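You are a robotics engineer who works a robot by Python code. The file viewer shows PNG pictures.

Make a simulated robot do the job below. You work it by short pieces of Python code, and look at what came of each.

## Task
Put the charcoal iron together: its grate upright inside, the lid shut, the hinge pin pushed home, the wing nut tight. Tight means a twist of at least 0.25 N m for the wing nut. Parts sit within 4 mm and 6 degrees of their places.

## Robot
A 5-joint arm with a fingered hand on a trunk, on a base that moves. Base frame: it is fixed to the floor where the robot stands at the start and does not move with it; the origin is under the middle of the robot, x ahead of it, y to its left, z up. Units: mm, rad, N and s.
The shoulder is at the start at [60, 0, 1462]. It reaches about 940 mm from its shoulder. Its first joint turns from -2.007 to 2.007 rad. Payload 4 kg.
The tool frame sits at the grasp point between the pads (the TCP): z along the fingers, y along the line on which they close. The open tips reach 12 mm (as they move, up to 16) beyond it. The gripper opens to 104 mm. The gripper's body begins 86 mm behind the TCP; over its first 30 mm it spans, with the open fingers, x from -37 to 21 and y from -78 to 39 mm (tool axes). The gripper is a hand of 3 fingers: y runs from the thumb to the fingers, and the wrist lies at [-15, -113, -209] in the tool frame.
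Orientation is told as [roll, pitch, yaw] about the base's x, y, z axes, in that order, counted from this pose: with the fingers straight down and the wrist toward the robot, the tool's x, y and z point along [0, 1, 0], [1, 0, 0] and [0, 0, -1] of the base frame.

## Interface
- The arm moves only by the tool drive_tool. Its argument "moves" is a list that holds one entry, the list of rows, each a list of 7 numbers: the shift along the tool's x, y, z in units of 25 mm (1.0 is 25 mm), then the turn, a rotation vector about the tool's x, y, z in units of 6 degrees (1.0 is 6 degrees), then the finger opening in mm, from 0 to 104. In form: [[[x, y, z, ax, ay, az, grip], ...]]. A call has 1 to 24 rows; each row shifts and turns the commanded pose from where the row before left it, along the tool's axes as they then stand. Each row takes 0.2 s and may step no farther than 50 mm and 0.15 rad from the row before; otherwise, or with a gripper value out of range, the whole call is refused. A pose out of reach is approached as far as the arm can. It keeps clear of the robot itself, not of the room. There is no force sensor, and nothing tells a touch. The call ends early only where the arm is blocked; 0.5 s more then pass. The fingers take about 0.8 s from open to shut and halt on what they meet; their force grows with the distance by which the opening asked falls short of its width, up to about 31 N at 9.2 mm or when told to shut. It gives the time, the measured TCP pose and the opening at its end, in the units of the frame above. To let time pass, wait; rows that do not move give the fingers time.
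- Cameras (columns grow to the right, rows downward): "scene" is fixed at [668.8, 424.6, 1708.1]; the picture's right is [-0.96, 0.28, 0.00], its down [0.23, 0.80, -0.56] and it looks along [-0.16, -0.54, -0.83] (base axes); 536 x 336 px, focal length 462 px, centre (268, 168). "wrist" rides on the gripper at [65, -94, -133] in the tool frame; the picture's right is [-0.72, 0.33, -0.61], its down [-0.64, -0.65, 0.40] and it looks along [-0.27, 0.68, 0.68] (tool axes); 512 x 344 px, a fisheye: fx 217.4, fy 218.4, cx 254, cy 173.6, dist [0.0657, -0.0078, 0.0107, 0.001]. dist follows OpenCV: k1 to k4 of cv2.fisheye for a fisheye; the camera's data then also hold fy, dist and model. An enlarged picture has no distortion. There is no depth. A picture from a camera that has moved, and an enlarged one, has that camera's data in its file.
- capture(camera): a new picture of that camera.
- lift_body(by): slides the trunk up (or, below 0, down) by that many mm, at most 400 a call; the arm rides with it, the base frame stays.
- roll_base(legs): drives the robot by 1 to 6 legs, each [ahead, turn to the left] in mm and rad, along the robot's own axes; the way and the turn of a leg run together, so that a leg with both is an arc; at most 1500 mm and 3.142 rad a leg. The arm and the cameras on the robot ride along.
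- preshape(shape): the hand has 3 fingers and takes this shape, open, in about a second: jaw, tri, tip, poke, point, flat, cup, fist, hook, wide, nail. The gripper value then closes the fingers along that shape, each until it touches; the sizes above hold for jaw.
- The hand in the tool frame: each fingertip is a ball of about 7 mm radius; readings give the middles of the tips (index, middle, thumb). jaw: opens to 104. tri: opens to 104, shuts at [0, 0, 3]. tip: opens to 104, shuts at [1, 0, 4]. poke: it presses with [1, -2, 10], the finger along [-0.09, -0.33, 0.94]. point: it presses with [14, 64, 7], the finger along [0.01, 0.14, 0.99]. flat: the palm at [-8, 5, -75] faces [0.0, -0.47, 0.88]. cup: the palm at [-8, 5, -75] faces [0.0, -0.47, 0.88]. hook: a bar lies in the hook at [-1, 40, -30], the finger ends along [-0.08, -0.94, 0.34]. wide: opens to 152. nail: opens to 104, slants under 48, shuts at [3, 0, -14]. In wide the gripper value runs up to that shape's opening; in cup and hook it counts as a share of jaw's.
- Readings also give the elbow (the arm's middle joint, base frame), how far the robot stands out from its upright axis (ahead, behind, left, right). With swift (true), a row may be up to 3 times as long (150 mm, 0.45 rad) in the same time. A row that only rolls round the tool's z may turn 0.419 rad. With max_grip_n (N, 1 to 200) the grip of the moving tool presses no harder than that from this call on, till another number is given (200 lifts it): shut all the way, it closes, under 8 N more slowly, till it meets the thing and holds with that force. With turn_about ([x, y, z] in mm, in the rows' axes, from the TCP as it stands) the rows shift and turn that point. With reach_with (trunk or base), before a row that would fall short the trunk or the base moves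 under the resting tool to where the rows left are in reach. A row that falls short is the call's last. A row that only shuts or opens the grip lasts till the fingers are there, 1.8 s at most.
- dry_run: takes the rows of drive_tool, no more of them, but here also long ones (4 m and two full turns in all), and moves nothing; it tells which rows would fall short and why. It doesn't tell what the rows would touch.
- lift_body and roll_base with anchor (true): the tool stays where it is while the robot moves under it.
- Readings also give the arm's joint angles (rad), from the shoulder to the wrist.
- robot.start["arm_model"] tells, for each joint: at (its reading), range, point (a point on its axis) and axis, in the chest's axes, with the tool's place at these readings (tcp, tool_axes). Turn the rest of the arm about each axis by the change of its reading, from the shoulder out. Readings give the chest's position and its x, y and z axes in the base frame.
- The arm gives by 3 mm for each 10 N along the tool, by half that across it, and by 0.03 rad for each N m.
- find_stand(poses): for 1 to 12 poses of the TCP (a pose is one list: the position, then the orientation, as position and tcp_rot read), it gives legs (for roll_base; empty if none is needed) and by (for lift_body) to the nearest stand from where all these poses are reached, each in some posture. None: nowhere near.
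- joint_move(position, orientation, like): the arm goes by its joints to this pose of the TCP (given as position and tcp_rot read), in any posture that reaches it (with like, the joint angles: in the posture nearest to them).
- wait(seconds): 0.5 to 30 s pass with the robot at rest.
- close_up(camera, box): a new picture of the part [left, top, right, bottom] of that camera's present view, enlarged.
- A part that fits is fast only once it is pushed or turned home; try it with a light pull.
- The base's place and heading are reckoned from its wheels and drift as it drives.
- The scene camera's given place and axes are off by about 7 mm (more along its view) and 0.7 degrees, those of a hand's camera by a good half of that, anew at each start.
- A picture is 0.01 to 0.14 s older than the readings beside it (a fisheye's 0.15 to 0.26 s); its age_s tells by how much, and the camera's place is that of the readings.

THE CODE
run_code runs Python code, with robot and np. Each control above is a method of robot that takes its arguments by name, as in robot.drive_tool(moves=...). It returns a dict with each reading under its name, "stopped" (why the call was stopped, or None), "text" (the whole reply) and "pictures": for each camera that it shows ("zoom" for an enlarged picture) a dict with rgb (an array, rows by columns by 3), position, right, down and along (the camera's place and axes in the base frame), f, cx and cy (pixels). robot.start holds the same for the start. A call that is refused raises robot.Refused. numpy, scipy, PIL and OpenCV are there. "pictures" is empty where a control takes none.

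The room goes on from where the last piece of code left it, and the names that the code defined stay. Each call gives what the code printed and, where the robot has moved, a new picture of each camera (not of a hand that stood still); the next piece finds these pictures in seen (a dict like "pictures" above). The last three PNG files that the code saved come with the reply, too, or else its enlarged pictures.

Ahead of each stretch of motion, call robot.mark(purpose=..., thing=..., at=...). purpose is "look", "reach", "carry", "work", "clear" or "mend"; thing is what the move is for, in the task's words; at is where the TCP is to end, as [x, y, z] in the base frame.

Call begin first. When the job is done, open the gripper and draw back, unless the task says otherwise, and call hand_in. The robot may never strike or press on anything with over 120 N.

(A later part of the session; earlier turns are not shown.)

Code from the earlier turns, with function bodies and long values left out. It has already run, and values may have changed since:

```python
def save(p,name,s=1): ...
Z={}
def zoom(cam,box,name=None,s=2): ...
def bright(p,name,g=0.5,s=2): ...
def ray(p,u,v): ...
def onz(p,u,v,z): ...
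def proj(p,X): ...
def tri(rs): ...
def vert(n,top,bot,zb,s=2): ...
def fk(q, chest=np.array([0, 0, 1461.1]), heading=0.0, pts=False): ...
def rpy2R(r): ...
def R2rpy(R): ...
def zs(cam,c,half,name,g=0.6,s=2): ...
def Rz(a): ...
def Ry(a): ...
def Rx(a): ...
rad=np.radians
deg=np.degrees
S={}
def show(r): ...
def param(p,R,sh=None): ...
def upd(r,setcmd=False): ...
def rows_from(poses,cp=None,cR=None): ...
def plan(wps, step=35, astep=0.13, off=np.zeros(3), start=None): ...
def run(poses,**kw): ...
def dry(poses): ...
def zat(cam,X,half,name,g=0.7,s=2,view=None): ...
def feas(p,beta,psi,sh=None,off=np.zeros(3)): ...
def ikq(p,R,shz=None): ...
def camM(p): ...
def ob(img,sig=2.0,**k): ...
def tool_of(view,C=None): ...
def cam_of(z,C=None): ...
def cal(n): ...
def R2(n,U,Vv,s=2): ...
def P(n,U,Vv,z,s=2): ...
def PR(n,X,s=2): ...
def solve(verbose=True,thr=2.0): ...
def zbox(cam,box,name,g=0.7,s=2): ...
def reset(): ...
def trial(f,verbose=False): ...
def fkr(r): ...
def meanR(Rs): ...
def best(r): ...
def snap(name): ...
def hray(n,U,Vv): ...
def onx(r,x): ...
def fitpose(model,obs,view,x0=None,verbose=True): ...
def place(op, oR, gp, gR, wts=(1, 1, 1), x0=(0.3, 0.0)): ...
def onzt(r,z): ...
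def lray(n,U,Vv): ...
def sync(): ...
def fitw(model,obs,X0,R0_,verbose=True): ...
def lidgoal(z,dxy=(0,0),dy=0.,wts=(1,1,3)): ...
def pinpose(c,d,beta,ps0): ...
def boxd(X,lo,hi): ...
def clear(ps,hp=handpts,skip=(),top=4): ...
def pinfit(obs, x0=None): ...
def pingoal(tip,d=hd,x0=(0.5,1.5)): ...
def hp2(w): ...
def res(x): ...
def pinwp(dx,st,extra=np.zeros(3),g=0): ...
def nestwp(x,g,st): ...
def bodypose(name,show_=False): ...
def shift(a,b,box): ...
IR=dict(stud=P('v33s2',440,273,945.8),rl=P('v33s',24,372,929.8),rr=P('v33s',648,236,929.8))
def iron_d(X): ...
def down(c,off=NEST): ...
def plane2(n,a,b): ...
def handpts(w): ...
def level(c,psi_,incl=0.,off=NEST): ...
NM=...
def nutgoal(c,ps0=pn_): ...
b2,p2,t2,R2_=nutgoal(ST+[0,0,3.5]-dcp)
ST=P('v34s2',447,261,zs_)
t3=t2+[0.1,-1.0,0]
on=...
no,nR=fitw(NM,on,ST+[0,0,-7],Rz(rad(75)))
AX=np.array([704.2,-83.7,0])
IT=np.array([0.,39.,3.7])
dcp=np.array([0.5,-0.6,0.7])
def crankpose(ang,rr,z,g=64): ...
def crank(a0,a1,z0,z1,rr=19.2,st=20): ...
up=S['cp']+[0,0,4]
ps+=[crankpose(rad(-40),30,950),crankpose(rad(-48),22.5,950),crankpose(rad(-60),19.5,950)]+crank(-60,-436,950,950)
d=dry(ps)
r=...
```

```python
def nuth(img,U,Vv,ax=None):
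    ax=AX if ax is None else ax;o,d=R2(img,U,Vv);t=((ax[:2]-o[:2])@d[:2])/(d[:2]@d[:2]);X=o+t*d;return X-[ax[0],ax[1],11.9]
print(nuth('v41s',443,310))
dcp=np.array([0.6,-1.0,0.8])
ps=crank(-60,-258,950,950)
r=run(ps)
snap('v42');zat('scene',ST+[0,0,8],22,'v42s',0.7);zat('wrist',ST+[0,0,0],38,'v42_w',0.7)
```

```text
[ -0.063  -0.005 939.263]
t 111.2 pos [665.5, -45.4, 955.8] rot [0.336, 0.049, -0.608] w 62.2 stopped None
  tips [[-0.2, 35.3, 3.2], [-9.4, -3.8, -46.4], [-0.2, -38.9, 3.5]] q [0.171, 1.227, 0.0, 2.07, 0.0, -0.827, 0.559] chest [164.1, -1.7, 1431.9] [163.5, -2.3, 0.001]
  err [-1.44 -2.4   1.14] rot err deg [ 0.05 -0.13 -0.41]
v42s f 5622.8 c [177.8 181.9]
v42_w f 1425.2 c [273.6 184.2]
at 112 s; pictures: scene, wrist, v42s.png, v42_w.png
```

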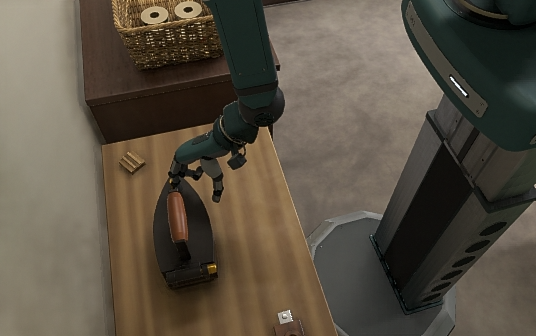

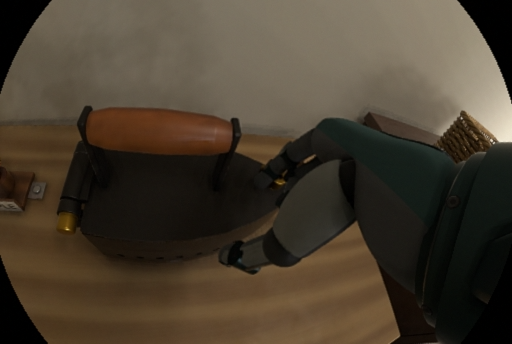

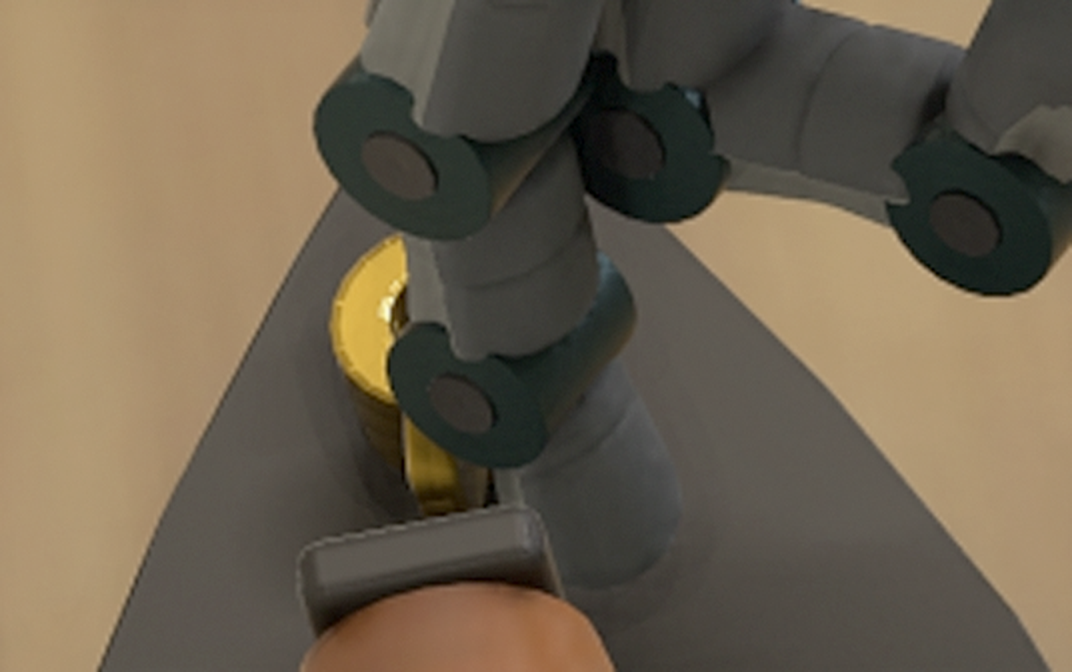

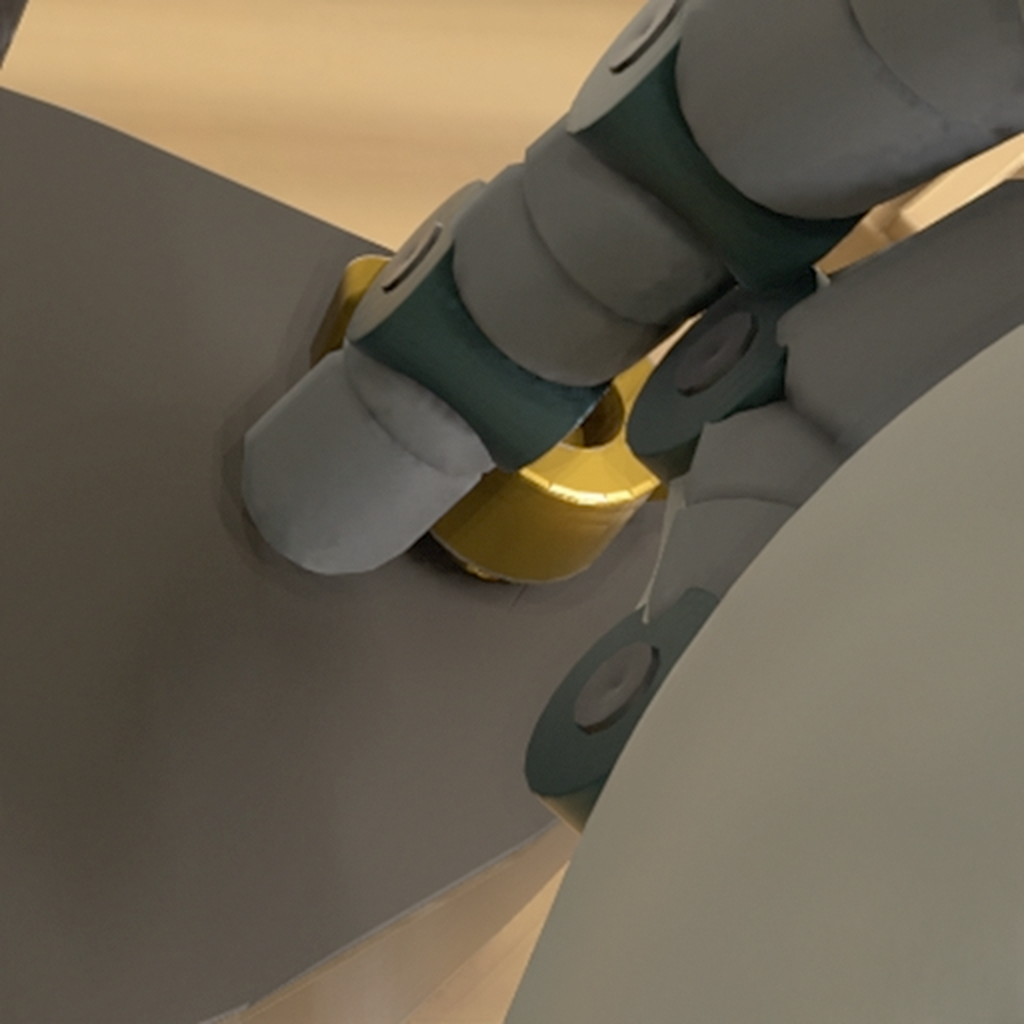

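```python
def fingerpos(r=None):
    p,R=best(S['r']);X=p+R@np.array(S['r']['fingertips'][0])-AX;print('finger r %.1f ang %.0f z %.1f'%(np.hypot(X[0],X[1]),deg(np.arctan2(X[1],X[0])),X[2]))
fingerpos()
ps=crank(-258,-440,950,949.3)
r=run(ps);fingerpos()
snap('v43');zat('scene',ST+[0,0,8],22,'v43s',0.7);zat('wrist',ST+[0,0,0],38,'v43_w',0.7)
```

```text
finger r 21.6 ang 115 z 951.6
t 114.2 pos [676.0, -80.8, 956.0] rot [0.295, 0.029, -0.621] w 66.9 stopped None
  tips [[-0.1, 41.3, 4.2], [-9.4, -3.8, -46.4], [0.8, -40.1, 2.6]] q [0.239, 1.227, 0.0, 2.025, 0.0, -0.784, 0.485] chest [164.9, -1.4, 1431.9] [163.6, -2.3, 0.001]
  err [ 1.35 -0.86  2.7 ] rot err deg [ 0.02 -0.25 -0.15]
finger r 20.2 ang -74 z 950.5
v43s f 5622.8 c [177.8 181.9]
v43_w f 1423.0 c [240.8 191.8]
at 114 s; pictures: scene, wrist, v43s.png, v43_w.png
```

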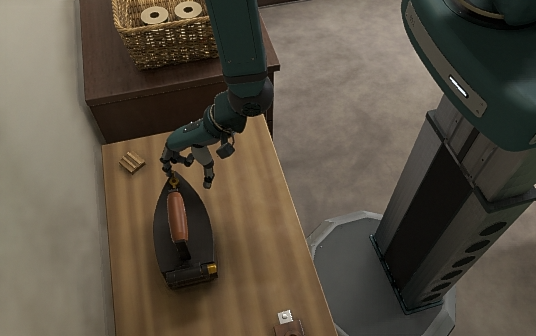

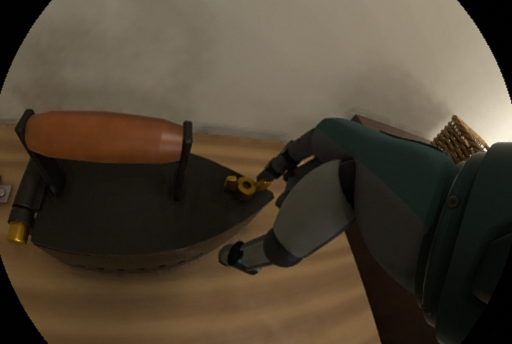

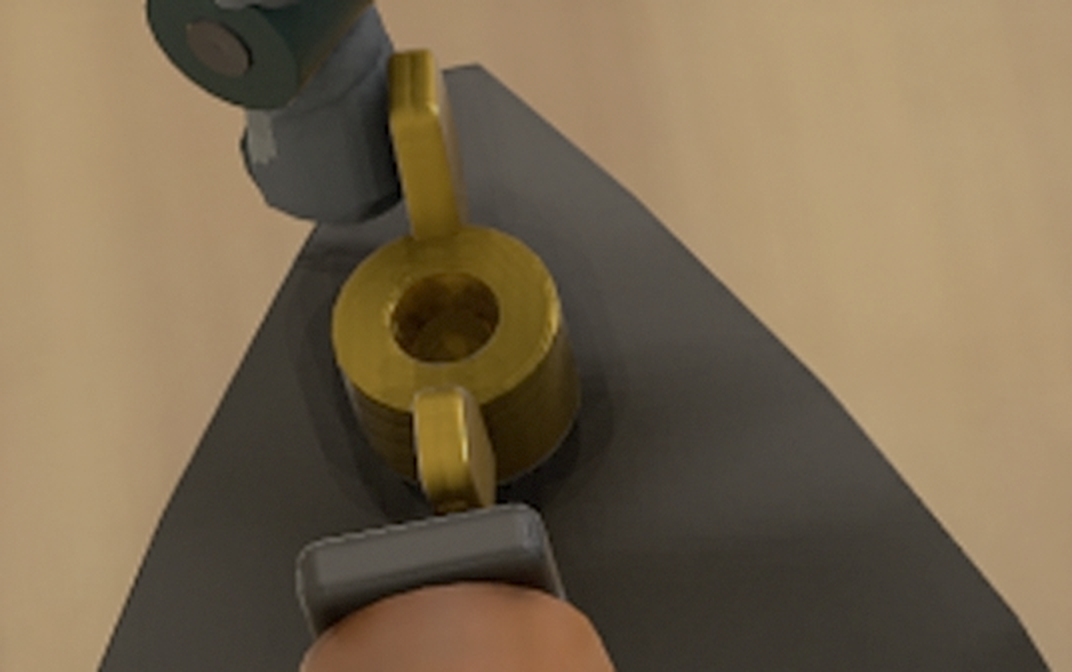

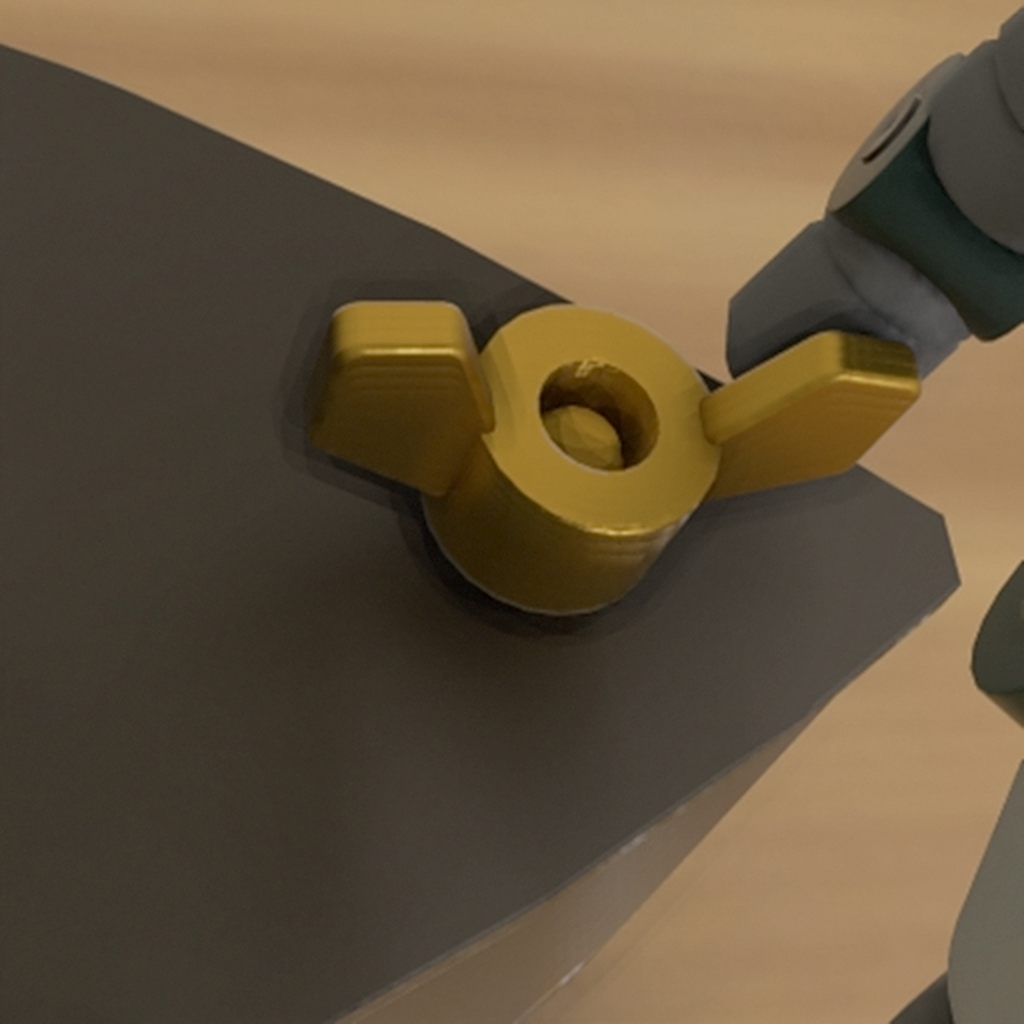

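```python
print(S['p'],S['g'],S['cp'])
print(fingerpos())
```

```text
[676.  -80.8 956. ] 64 [674.651 -79.943 953.304]
finger r 20.2 ang -74 z 950.5
None
at 114 s; pictures: none, as the robot has not moved
```

```python
ps=crank(-440,-800,949.3,948.3,rr=18.4)
clear(ps)
robot.mark(purpose='work',thing='wing nut',at=[float(x) for x in ps[-1][0]])
r=run(ps);fingerpos()
snap('v44');zat('scene',ST+[0,0,8],22,'v44s')
```

```text
[(('itip', 'body'), (7.1, 17)), (('ttip', 'body'), (10.9, 13)), (('idip', 'body'), (21.0, 17)), (('itip', 'postF'), (29.7, 9))]
t 118.3 pos [676.0, -78.6, 954.4] rot [0.295, 0.032, -0.618] w 66.0 stopped None
  tips [[-0.1, 41.3, 4.2], [-9.4, -3.8, -46.4], [0.8, -40.1, 2.6]] q [0.237, 1.23, 0.0, 2.023, 0.0, -0.784, 0.485] chest [165.0, -1.5, 1431.9] [163.6, -2.3, 0.001]
  err [1.5  0.57 2.08] rot err deg [ 0.07 -0.1   0.  ]
finger r 18.6 ang -72 z 949.1
v44s f 5622.8 c [177.8 181.9]
at 118 s; pictures: scene, wrist, v44s.png
```

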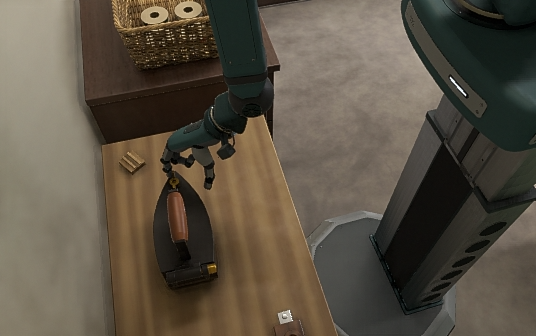

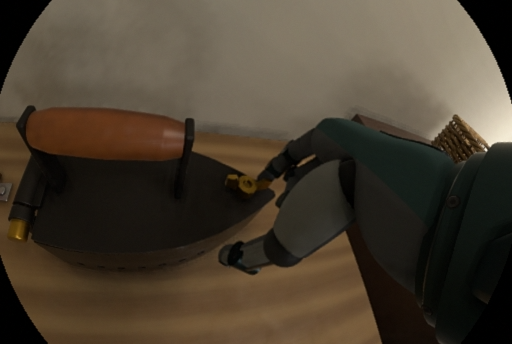

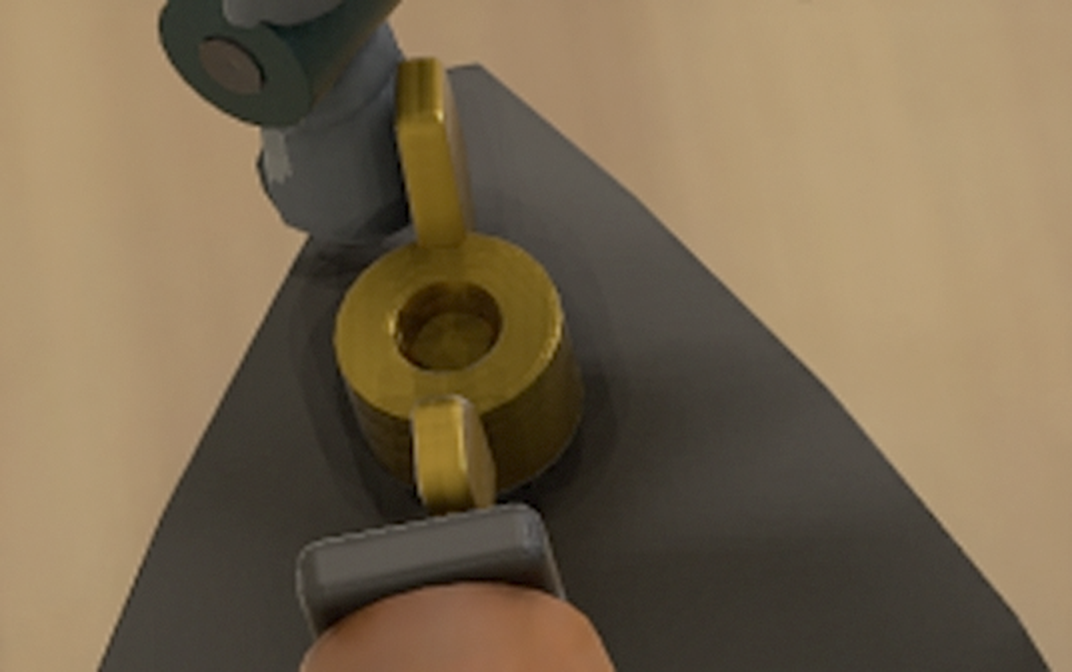

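```python
print(nuth('v43s',445,318),nuth('v44s',448,326))
print(Z['v43s']['cx'],Z['v43s']['cy'],Z['v44s']['cx'],Z['v44s']['cy'])
```

```text
[ -0.027  -0.002 938.095] [ -0.066  -0.005 936.883]
1366.8 -1.9 1366.8 -1.9
at 118 s; pictures: none, as the robot has not moved
```

```python
ps=crank(-800,-1520,948.3,946.0,rr=18.4)
clear(ps)
r=run(ps);fingerpos()
snap('v45');zat('scene',ST+[0,0,8],22,'v45s')
```

```text
[(('itip', 'body'), (4.8, 35)), (('ttip', 'body'), (8.7, 31)), (('idip', 'body'), (18.7, 35)), (('mdip', 'body'), (28.2, 33))]
t 126.6 pos [675.5, -80.6, 952.7] rot [0.294, 0.031, -0.62] w 66.4 stopped None
  tips [[-1.3, 40.7, 3.5], [-9.4, -3.8, -46.4], [0.8, -40.1, 2.6]] q [0.239, 1.236, 0.0, 2.019, 0.0, -0.785, 0.485] chest [165.0, -1.4, 1431.9] [163.6, -2.3, 0.001]
  err [ 1.   -1.43  2.68] rot err deg [-0.01 -0.11 -0.11]
finger r 20.3 ang -79 z 947.5
v45s f 5622.8 c [177.8 181.9]
at 127 s; pictures: scene, wrist, v45s.png
```

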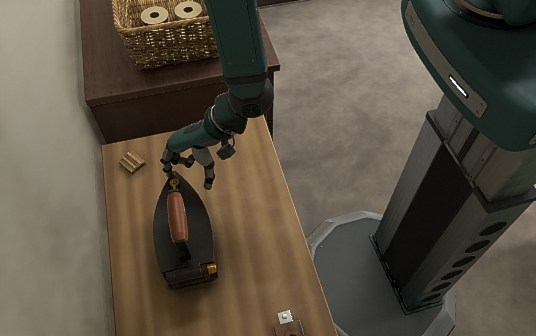

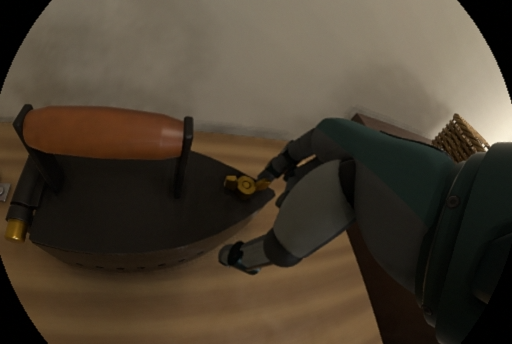

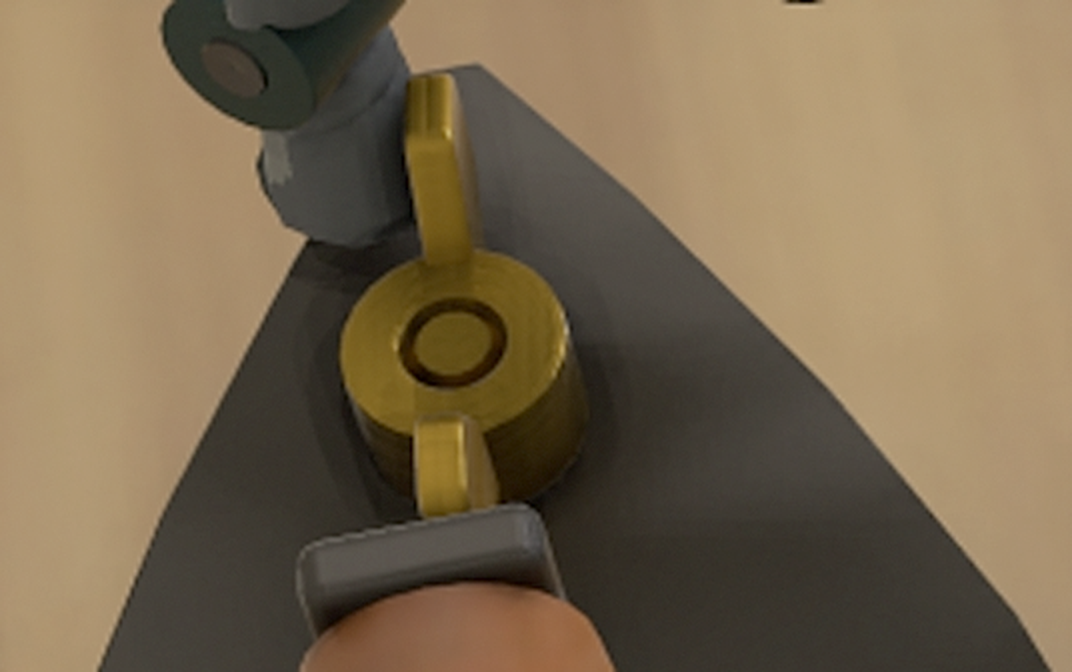

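```python
print(nuth('v45s',454,343))
snap('v45b');zat('wrist',ST+[0,0,-3],24,'v45w',g=0.55)
```

```text
[ -0.122  -0.009 934.315]
v45w f 1910.0 c [243.2 190.4]
at 127 s; pictures: v45w.png
```

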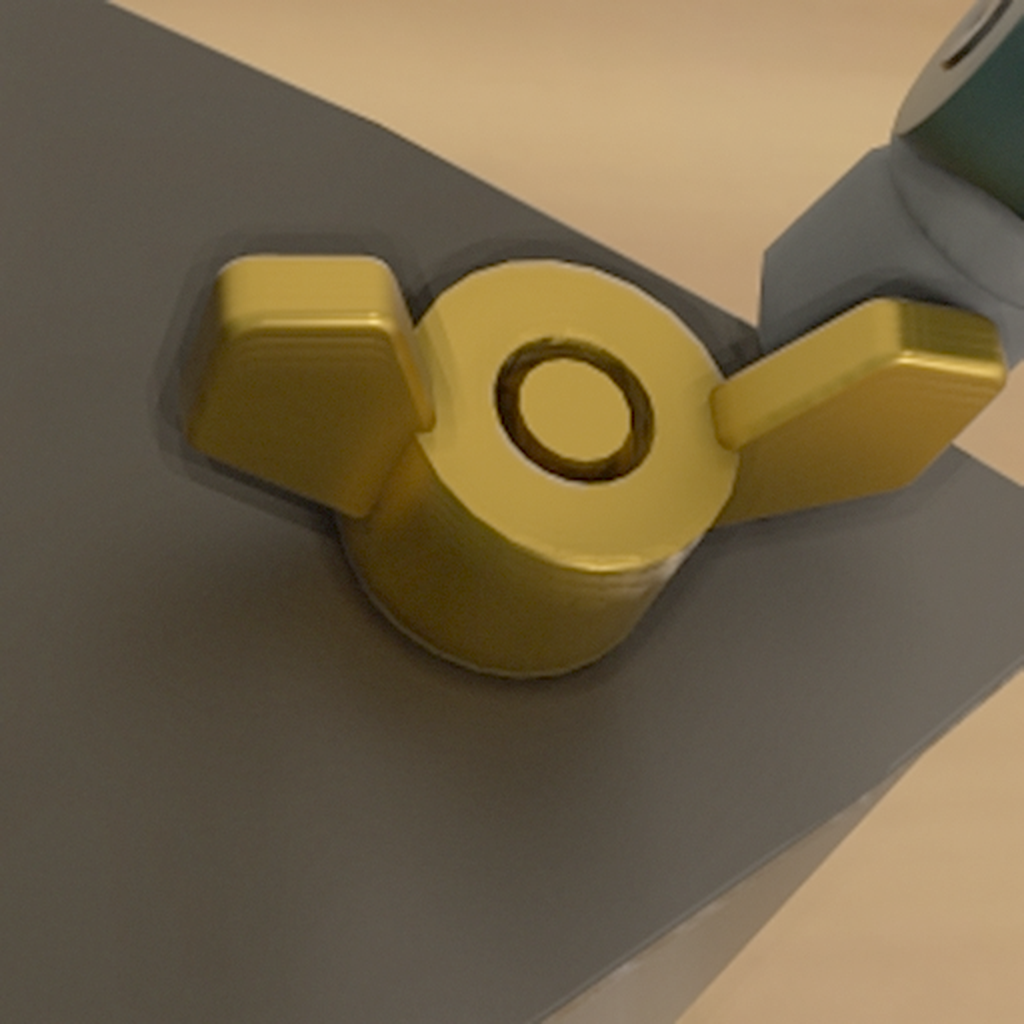

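```python
def fp():
    p,R=best(S['r']);t=np.array(S['r']['fingertips'][0]);X=p+R@t-AX
    return np.hypot(X[0],X[1]),deg(np.arctan2(X[1],X[0])),X[2],t
a=-1520
ps=crank(a,a-100,946.0,945.8,rr=18.4);a-=100
r=run(ps)
rr_,an,zz,t=fp();print(a,'r %.1f lag %.1f z %.1f'%(rr_,(an-a+180)%360-180,zz),t)
snap('v46');zat('scene',ST+[0,0,8],22,'v46s')
```

```text
t 128.1 pos [654.9, -68.2, 951.8] rot [0.311, 0.037, -0.623] w 69.9 stopped None
  tips [[-2.4, 46.4, 2.7], [-9.4, -3.8, -46.4], [0.8, -40.1, 2.6]] q [0.222, 1.241, 0.0, 2.084, 0.0, -0.859, 0.51] chest [164.1, -1.2, 1431.7] [163.6, -2.3, 0.001]
  err [ 2.13 -6.88  1.75] rot err deg [ 0.05 -0.18 -0.65]
-1620 r 17.5 lag 40.9 z 947.2 [-2.4 46.4  2.7]
v46s f 5622.8 c [177.8 181.9]
at 128 s; pictures: scene, wrist, v46s.png
```

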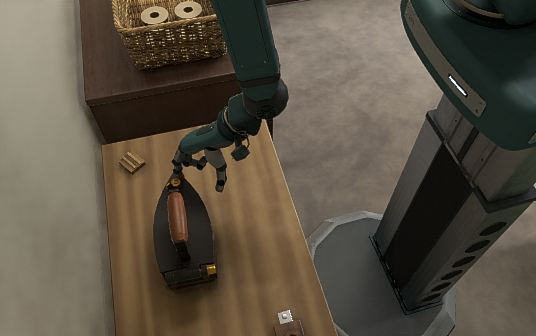

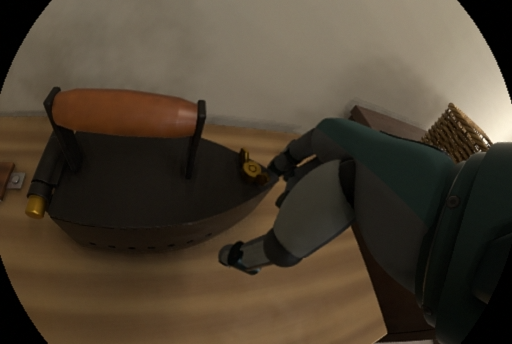

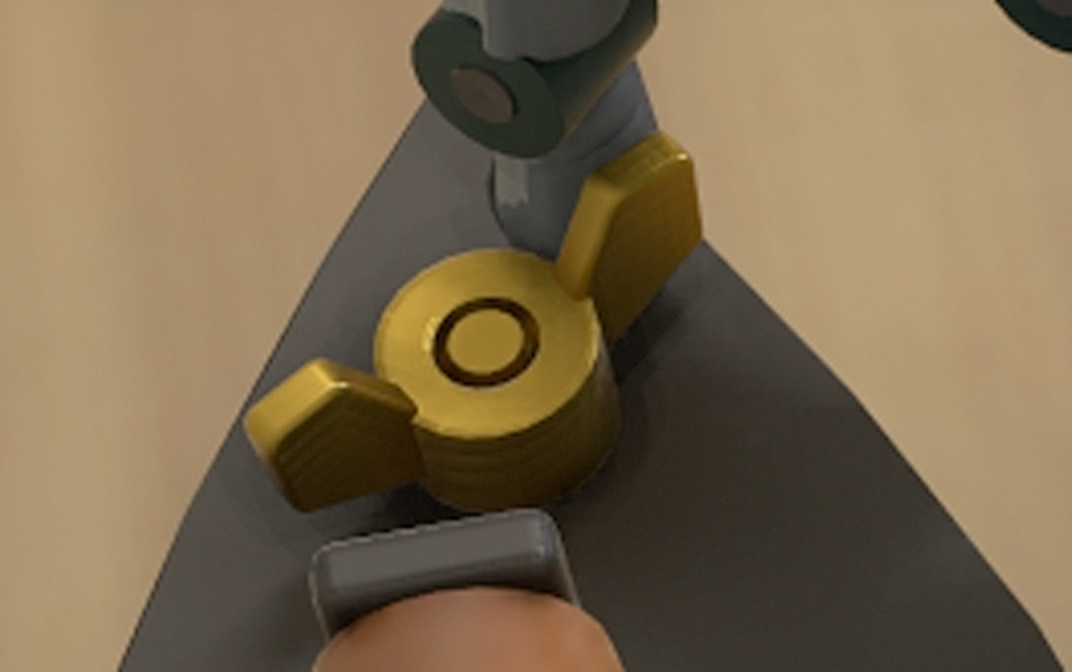

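```python
zb=934.2
A=P('v46s',336,373,zb+21.5);B=P('v46s',602,183,zb+21.5);C=P('v46s',486,342,zb+11.9)
print(A,B,C,(A+B)/2,np.linalg.norm(A-B),deg(np.arctan2(*(A-B)[[1,0]])))
A2=P('v46s',258,425,zb+18);B2=P('v46s',678,145,zb+18);print(A2,B2,np.linalg.norm(A2-B2),deg(np.arctan2(*(A2-B2)[[1,0]])))
A=P('v45s',442,420,zb+21.5);B=P('v45s',432,140,zb+21.5);print(deg(np.arctan2(*(A-B)[[1,0]])),np.linalg.norm(A-B))
print(NM)
zat('wrist',ST+[0,0,-3],30,'v46w',g=0.55)
```

```text
[713.057 -77.121 955.7  ] [689.618 -89.006 955.7  ] [701.601 -83.159 946.1  ] [701.337 -83.063 955.7  ] 26.280202657447433 26.888078318964652
[720.022 -76.385 952.2  ] [683.188 -93.335 952.2  ] 40.5471633148143 24.710735166823337
81.86912894302964 26.78110374504575
{'top': array([ 0. ,  0. , 11.9]), 'N': array([13.35,  0.  , 21.5 ]), 'F': array([-13.35,   0.  ,  21.5 ]), 'No': array([20.3,  0. , 20.4]), 'Fo': array([-20.3,   0. ,  20.4]), 'Nl': array([19.5,  0. ,  9.6]), 'Nl2': array([19.6,  1.8,  9.6])}
v46w f 1834.4 c [248.3 171.9]
at 128 s; pictures: v46w.png
```

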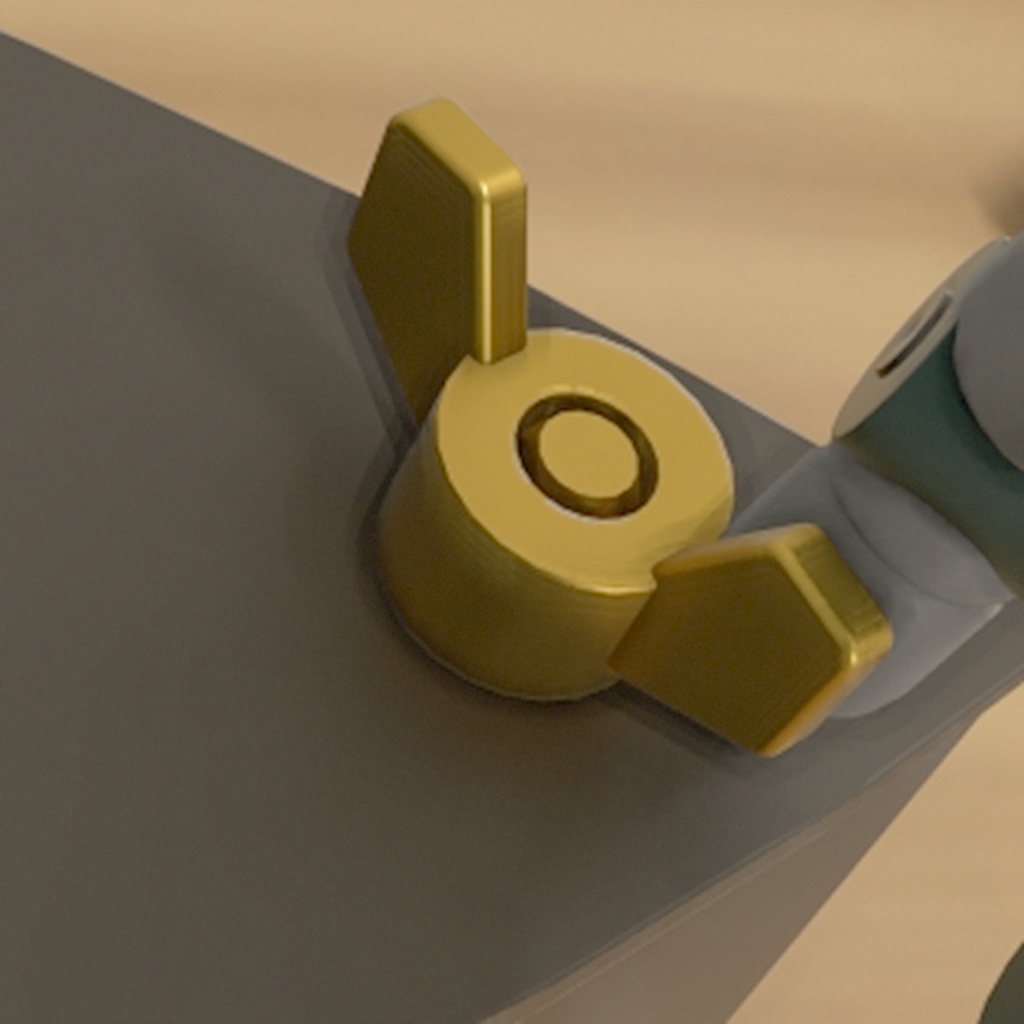

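```python
AXo=AX.copy();AX2=np.array([701.5,-83.15,0]);ZB=934.2;WA=rad(26)
print(IR, S['sh'])
def wingpts(wa=WA,ax=AX2):
    poly=np.array([[9,5.5],[19.5,9.6],[20.3,20.4],[13.35,21.5],[8,11.9]]);from matplotlib.path import Path
    return poly
poly=np.array([[8,5.5],[19.5,9.6],[20.3,20.4],[13.35,21.5],[8,11.9]],np.float32)
import cv2
def wing_d(X,wa=WA,ax=AX2):
    Y=Rz(-wa)@(np.array(X)-ax-[0,0,ZB]);d=-cv2.pointPolygonTest(poly,(float(abs(Y[0])),float(Y[2])),True)
    return np.hypot(max(d,0),max(abs(Y[1])-1.8,0))
def wclear(p,R,g,wa=WA):
    h=handpts(g);o=[]
    for a,b in (('itip','idip'),('ttip','tip_')):
        o.append(round(min(wing_d(p+R@(np.array(h[a][0])*(1-t)+np.array(h[b][0])*t),wa)-(h[a][1]*(1-t)+h[b][1]*t) for t in np.linspace(0,1,8)),1))
    return o
IR['stud']=np.array([AX2[0],AX2[1]]+list(IR['stud'][2:]))
c=AX2+[0,0,943.3]
for ps_ in range(-10,-95,-8):
    try:
        be,_,p,R=level(c,rad(ps_))
    except Exception as e: print(ps_,e);continue
    print(ps_,'beta %.1f'%deg(be),'dir %.1f'%deg(np.arctan2(R[1,1],R[0,1])),'z',R[:,2].round(2),'wing',wclear(p,R,17),end=' ');clear([(p,R,17)],top=4)
```

```text
{'stud': array([703.689, -84.091, 945.8  ]), 'rl': array([758.366,  88.277, 929.8  ]), 'rr': array([664.705,  93.391, 929.8  ]), 'yaw': np.float64(-0.04482572435682908)} [ 224.5   -1.  1431.7]
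-10 beta 37.0 dir -10.3 z [-0.   -0.02 -1.  ] wing [np.float64(-1.4), np.float64(-0.3)] [(('ttip', 'body'), (2.5, 0)), (('itip', 'body'), (2.7, 0)), (('idip', 'body'), (16.3, 0)), (('tip_', 'body'), (21.3, 0))]
-18 beta 37.1 dir -16.8 z [ 0.02  0.06 -1.  ] wing [np.float64(1.3), np.float64(1.1)] [(('ttip', 'body'), (2.4, 0)), (('itip', 'body'), (2.6, 0)), (('idip', 'body'), (16.6, 0)), (('tip_', 'body'), (21.2, 0))]
-26 beta 37.7 dir -23.3 z [ 0.06  0.13 -0.99] wing [np.float64(2.8), np.float64(2.4)] [(('ttip', 'body'), (2.3, 0)), (('itip', 'body'), (2.5, 0)), (('idip', 'body'), (16.7, 0)), (('tip_', 'body'), (21.0, 0))]
-34 beta 38.9 dir -29.7 z [ 0.11  0.2  -0.97] wing [np.float64(3.9), np.float64(3.5)] [(('ttip', 'body'), (2.4, 0)), (('itip', 'body'), (2.7, 0)), (('idip', 'body'), (16.7, 0)), (('tip_', 'body'), (20.7, 0))]
-42 beta 40.6 dir -35.9 z [ 0.18  0.25 -0.95] wing [np.float64(4.8), np.float64(4.4)] [(('ttip', 'body'), (2.3, 0)), (('itip', 'body'), (2.7, 0)), (('idip', 'body'), (16.8, 0)), (('tip_', 'body'), (20.2, 0))]
-50 beta 43.0 dir -42.0 z [ 0.27  0.3  -0.92] wing [np.float64(5.7), np.float64(5.2)] [(('ttip', 'body'), (2.1, 0)), (('itip', 'body'), (2.6, 0)), (('idip', 'body'), (16.5, 0)), (('tip_', 'body'), (19.3, 0))]
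-58 beta 46.2 dir -47.8 z [ 0.37  0.34 -0.87] wing [np.float64(6.5), np.float64(6.0)] [(('ttip', 'body'), (2.1, 0)), (('itip', 'body'), (2.6, 0)), (('idip', 'body'), (16.2, 0)), (('tip_', 'body'), (18.1, 0))]
-66 beta 50.5 dir -53.2 z [ 0.48  0.36 -0.8 ] wing [np.float64(7.3), np.float64(6.7)] [(('ttip', 'body'), (2.2, 0)), (('itip', 'body'), (2.8, 0)), (('idip', 'body'), (15.4, 0)), (('tip_', 'body'), (16.5, 0))]
-74 beta 56.0 dir -58.0 z [ 0.61  0.38 -0.7 ] wing [np.float64(8.0), np.float64(7.2)] [(('ttip', 'body'), (2.2, 0)), (('itip', 'body'), (2.9, 0)), (('mdip', 'body'), (14.0, 0)), (('idip', 'body'), (14.3, 0))]
-82 beta 63.0 dir -62.1 z [ 0.73  0.39 -0.57] wing [np.float64(8.5), np.float64(7.7)] [(('ttip', 'body'), (2.0, 0)), (('itip', 'body'), (2.8, 0)), (('mdip', 'body'), (10.2, 0)), (('tip_', 'body'), (11.4, 0))]
-90 beta 71.6 dir -65.2 z [ 0.83  0.39 -0.39] wing [np.float64(8.0), np.float64(8.1)] [(('ttip', 'body'), (1.8, 0)), (('itip', 'body'), (2.8, 0)), (('mdip', 'body'), (6.0, 0)), (('tip_', 'body'), (7.5, 0))]
at 128 s; pictures: none, as the robot has not moved
```

```python
def ipose(ang,rr,z,psi_,g,ax=AX2,d=np.array([0.6,-0.6,1.2])):
    off=np.array([0.5,g/2+7,3.6]);c=ax+[rr*np.cos(rad(ang)),rr*np.sin(rad(ang)),z]-d
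    be,_,p,R=level(c,rad(psi_),off=off);return (p,R,g)
ps=[ipose(-140,16.5,946,-41,64),ipose(-112,19,945.8,-39,62),ipose(-85,21,945.2,-35,55),ipose(-60,22,944.4,-30,46),ipose(-38,22,943.7,-25,36),ipose(-20,21.5,943.3,-22,29)]
for p,R,g in ps: print(p.round(1),g,wclear(p+[0.6,-0.6,1.2],R,g))
clear(ps);print(np.round(rows_from(ps),2))
dry(ps)
robot.mark(purpose='reach',thing='wing nut',at=[float(x) for x in ps[-1][0]])
r=run(ps)
robot.wait(seconds=0.5)
snap('v47');zat('scene',ST+[0,0,8],22,'v47s');zat('wrist',AX2+[0,0,943],34,'v47w',g=0.55)
p,R=best(S['r']);T=np.array(S['r']['fingertips']);print('index',p+R@T[0]-AX2,'thumb',p+R@T[2]-AX2)
```

```text
[655.5 -72.  948.1] 64 [np.float64(-4.8), np.float64(63.9)]
[661.4 -80.3 947.9] 62 [np.float64(3.9), np.float64(53.5)]
[672.4 -87.  947.4] 55 [np.float64(10.8), np.float64(37.3)]
[684.6 -89.1 946.7] 46 [np.float64(14.2), np.float64(21.1)]
[694.8 -87.4 946. ] 36 [np.float64(11.0), np.float64(8.9)]
[700.6 -83.4 945.6] 29 [np.float64(6.7), np.float64(6.0)]
[(('ttip', 'body'), (1.3, 5)), (('itip', 'body'), (1.4, 5)), (('idip', 'body'), (15.7, 5)), (('tip_', 'body'), (20.2, 5))]
[[-0.29  0.34 -0.03 -0.36 -0.02 -0.11 64.  ]
 [-0.13  0.38 -0.03  0.07 -0.31 -0.22 62.  ]
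 [ 0.02  0.52  0.03  0.13 -0.47 -0.49 55.  ]
 [ 0.16  0.46  0.07  0.13 -0.49 -0.65 46.  ]
 [ 0.24  0.33  0.07  0.1  -0.44 -0.68 36.  ]
 [ 0.23  0.15  0.05  0.05 -0.23 -0.42 29.  ]]
every row is in reach
fingertips at the last pose, as now bent (base frame): [[743.0, -102.0, 944.0], [692.0, -96.0, 993.0], [663.0, -71.0, 944.0]]
t 129.9 pos [701.3, -84.1, 946.4] rot [0.105, -0.003, -0.356] w 30.1 stopped None
  tips [[-0.1, 21.0, 4.0], [-9.4, -3.8, -46.4], [0.4, -21.0, 1.9]] q [0.218, 1.236, 0.0, 1.916, 0.0, -0.668, 0.175] chest [163.4, -1.0, 1431.8] [163.6, -2.3, 0.001]
  err [ 0.69 -0.75  0.77] rot err deg [ 0.07 -0.21 -0.36]
v47s f 5622.8 c [177.8 181.9]
v47w f 1562.1 c [243.2 215.7]
index [ 19.67   -8.044 942.858] thumb [-19.596   6.884 944.844]
at 130 s; pictures: scene, wrist, v47s.png, v47w.png
```

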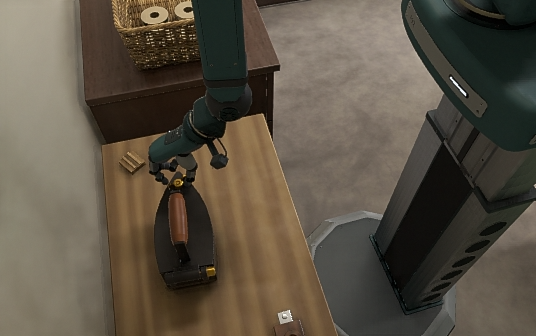

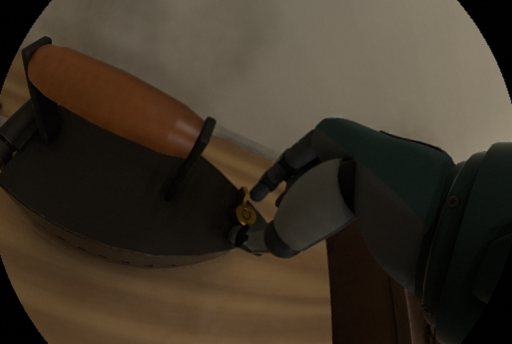

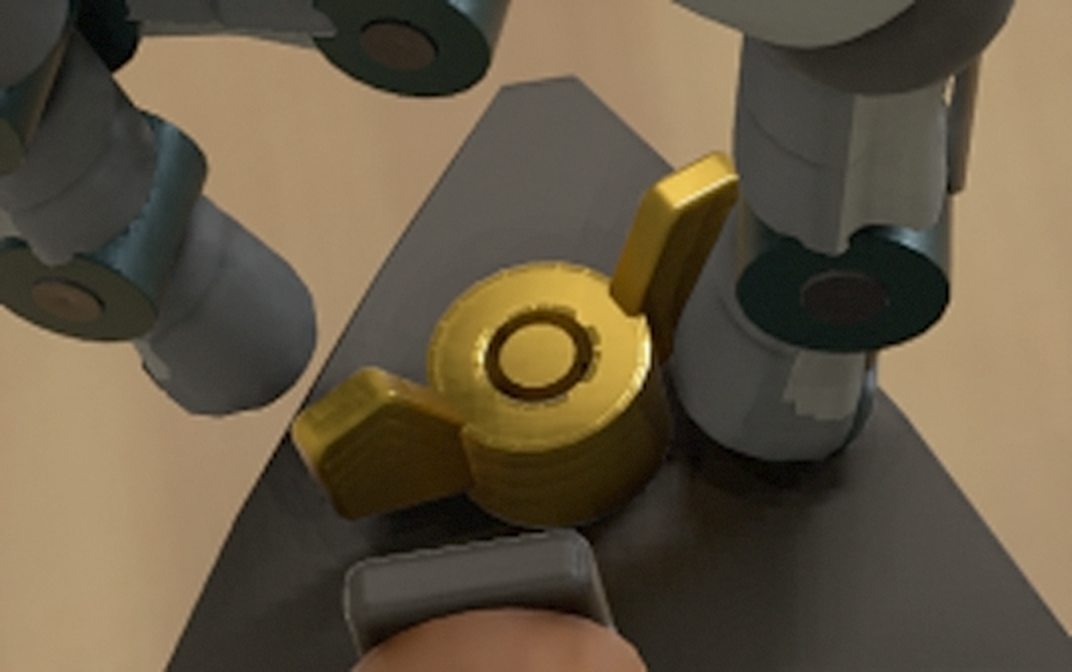

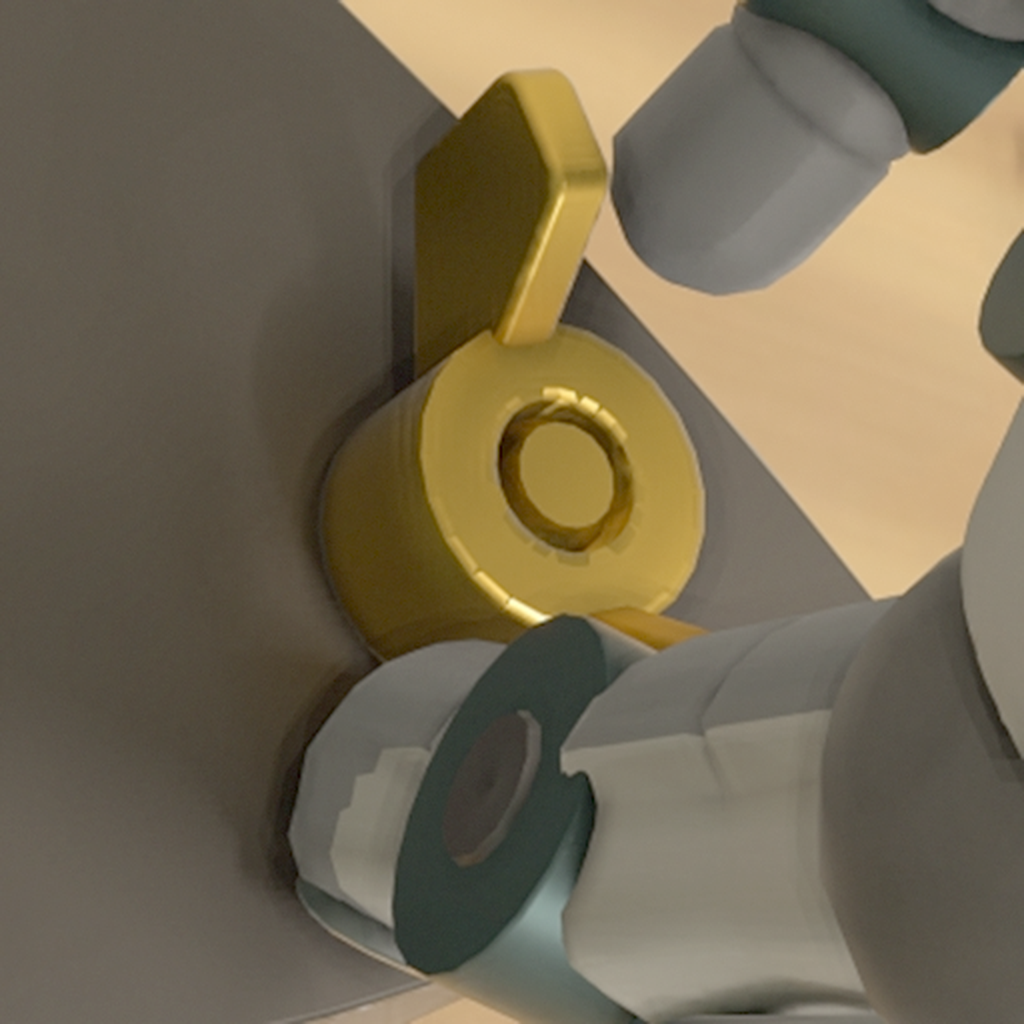

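```python
Cs=P('v47s',540,357,ZB+11.9);Cw=P('v47w',566,474,ZB+11.9);print(Cs,Cw)
o1,d1=R2('v47s',540,357);o2,d2=R2('v47w',566,474)
t=np.linalg.lstsq(np.c_[d1,-d2],o2-o1,rcond=None)[0];print(o1+t[0]*d1,o2+t[1]*d2)
A=P('v47s',385,378,ZB+21.5);B=P('v47s',660,198,ZB+21.5);print(deg(np.arctan2(*(A-B)[[1,0]])),np.linalg.norm(A-B))
zat('scene',[685,95,925],22,'v47p')
zat('scene',[705,10,930],75,'v47i')
```

```text
[697.691 -80.528 946.1  ] [698.224 -79.551 946.1  ]
[697.616 -79.313 947.906] [697.494 -78.742 947.516]
24.069184528767735 26.275165249915087
v47p f 5619.2 c [208.1 269.6]
v47i f 1649.4 c [187.9 229.8]
at 130 s; pictures: v47p.png, v47i.png
```

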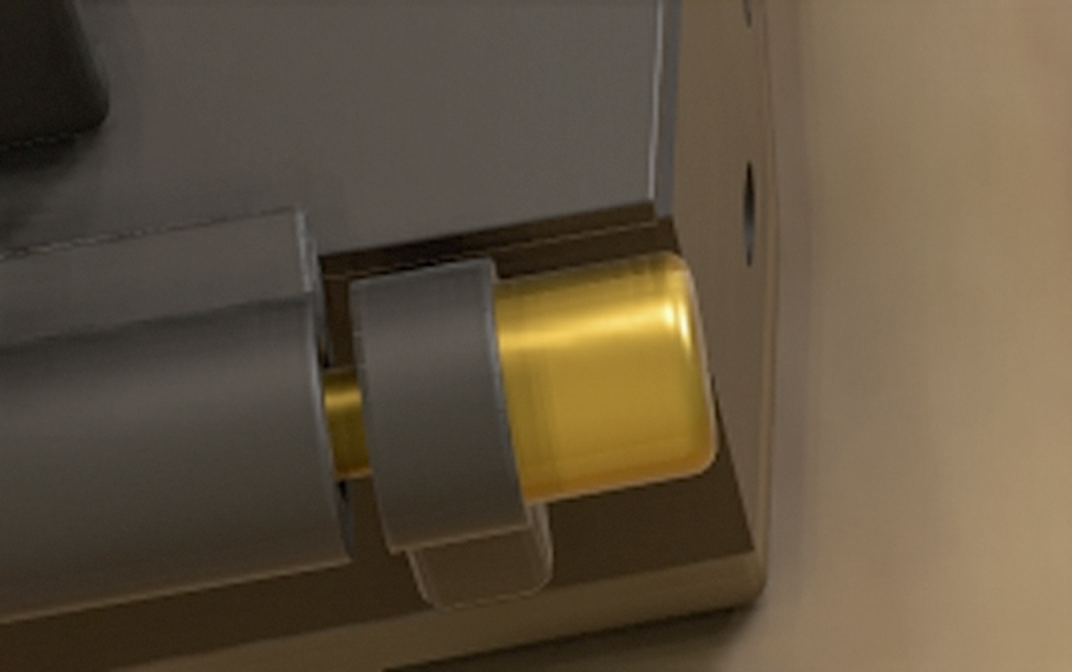

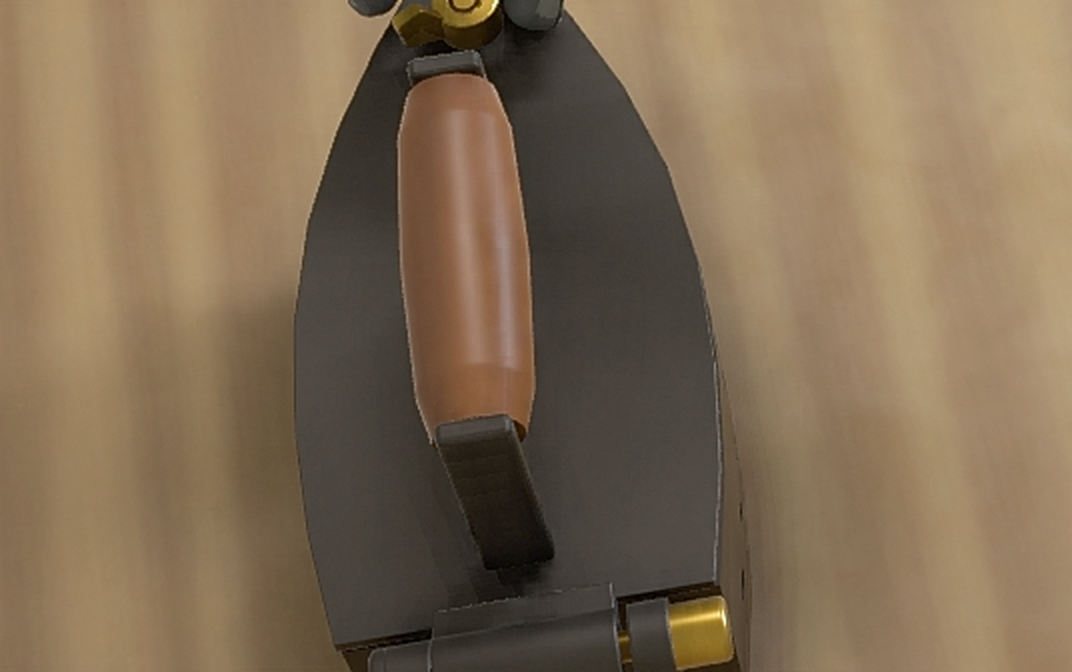

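```python
AX3=np.array([697.9,-80.1,0]);WA=rad(24)
IR['stud']=np.array([AX3[0],AX3[1],IR['stud'][2]]);IR['yaw']=rad(-4.5)
dd=np.array([0.5,-0.6,0.8]);NE=np.array([0.2,0,3.1])
def tw(psi_,g,z=943.3):
    be,_,p,R=level(AX3+[0,0,z]-dd,rad(psi_),incl=rad(-2.5),off=NE);return (p,R,g)
ps=[tw(-22,26),tw(-22,0)]
print(np.round(rows_from(ps),2))
r=run(ps,max_grip_n=200)
robot.wait(seconds=0.5)
snap('v48');zat('scene',ST+[0,0,8],22,'v48s');zat('wrist',AX3+[0,0,943],34,'v48w',g=0.55)
p,R=best(S['r']);T=np.array(S['r']['fingertips']);print('index',p+R@T[0]-AX3,'thumb',p+R@T[2]-AX3)
```

```text
[[ 0.08 -0.18  0.01 -0.41  0.09 -0.05 26.  ]
 [ 0.    0.    0.    0.    0.    0.    0.  ]]
t 132.0 pos [695.5, -82.6, 946.9] rot [0.111, -0.046, -0.356] w 13.2 stopped None
  tips [[0.4, 14.5, 2.4], [-8.3, -2.7, -51.8], [0.3, -10.9, 1.6]] q [0.216, 1.25, 0.0, 1.946, 0.0, -0.754, 0.175] chest [163.5, -1.5, 1431.8] [163.6, -2.3, 0.001]
  err [-1.59 -2.63  1.34] rot err deg [-0.09 -0.11 -0.42]
v48s f 5622.8 c [177.8 181.9]
v48w f 1567.4 c [244.4 215.2]
index [ 11.593  -6.638 945.023] thumb [-12.29    2.036 944.639]
at 133 s; pictures: scene, wrist, v48s.png, v48w.png
```

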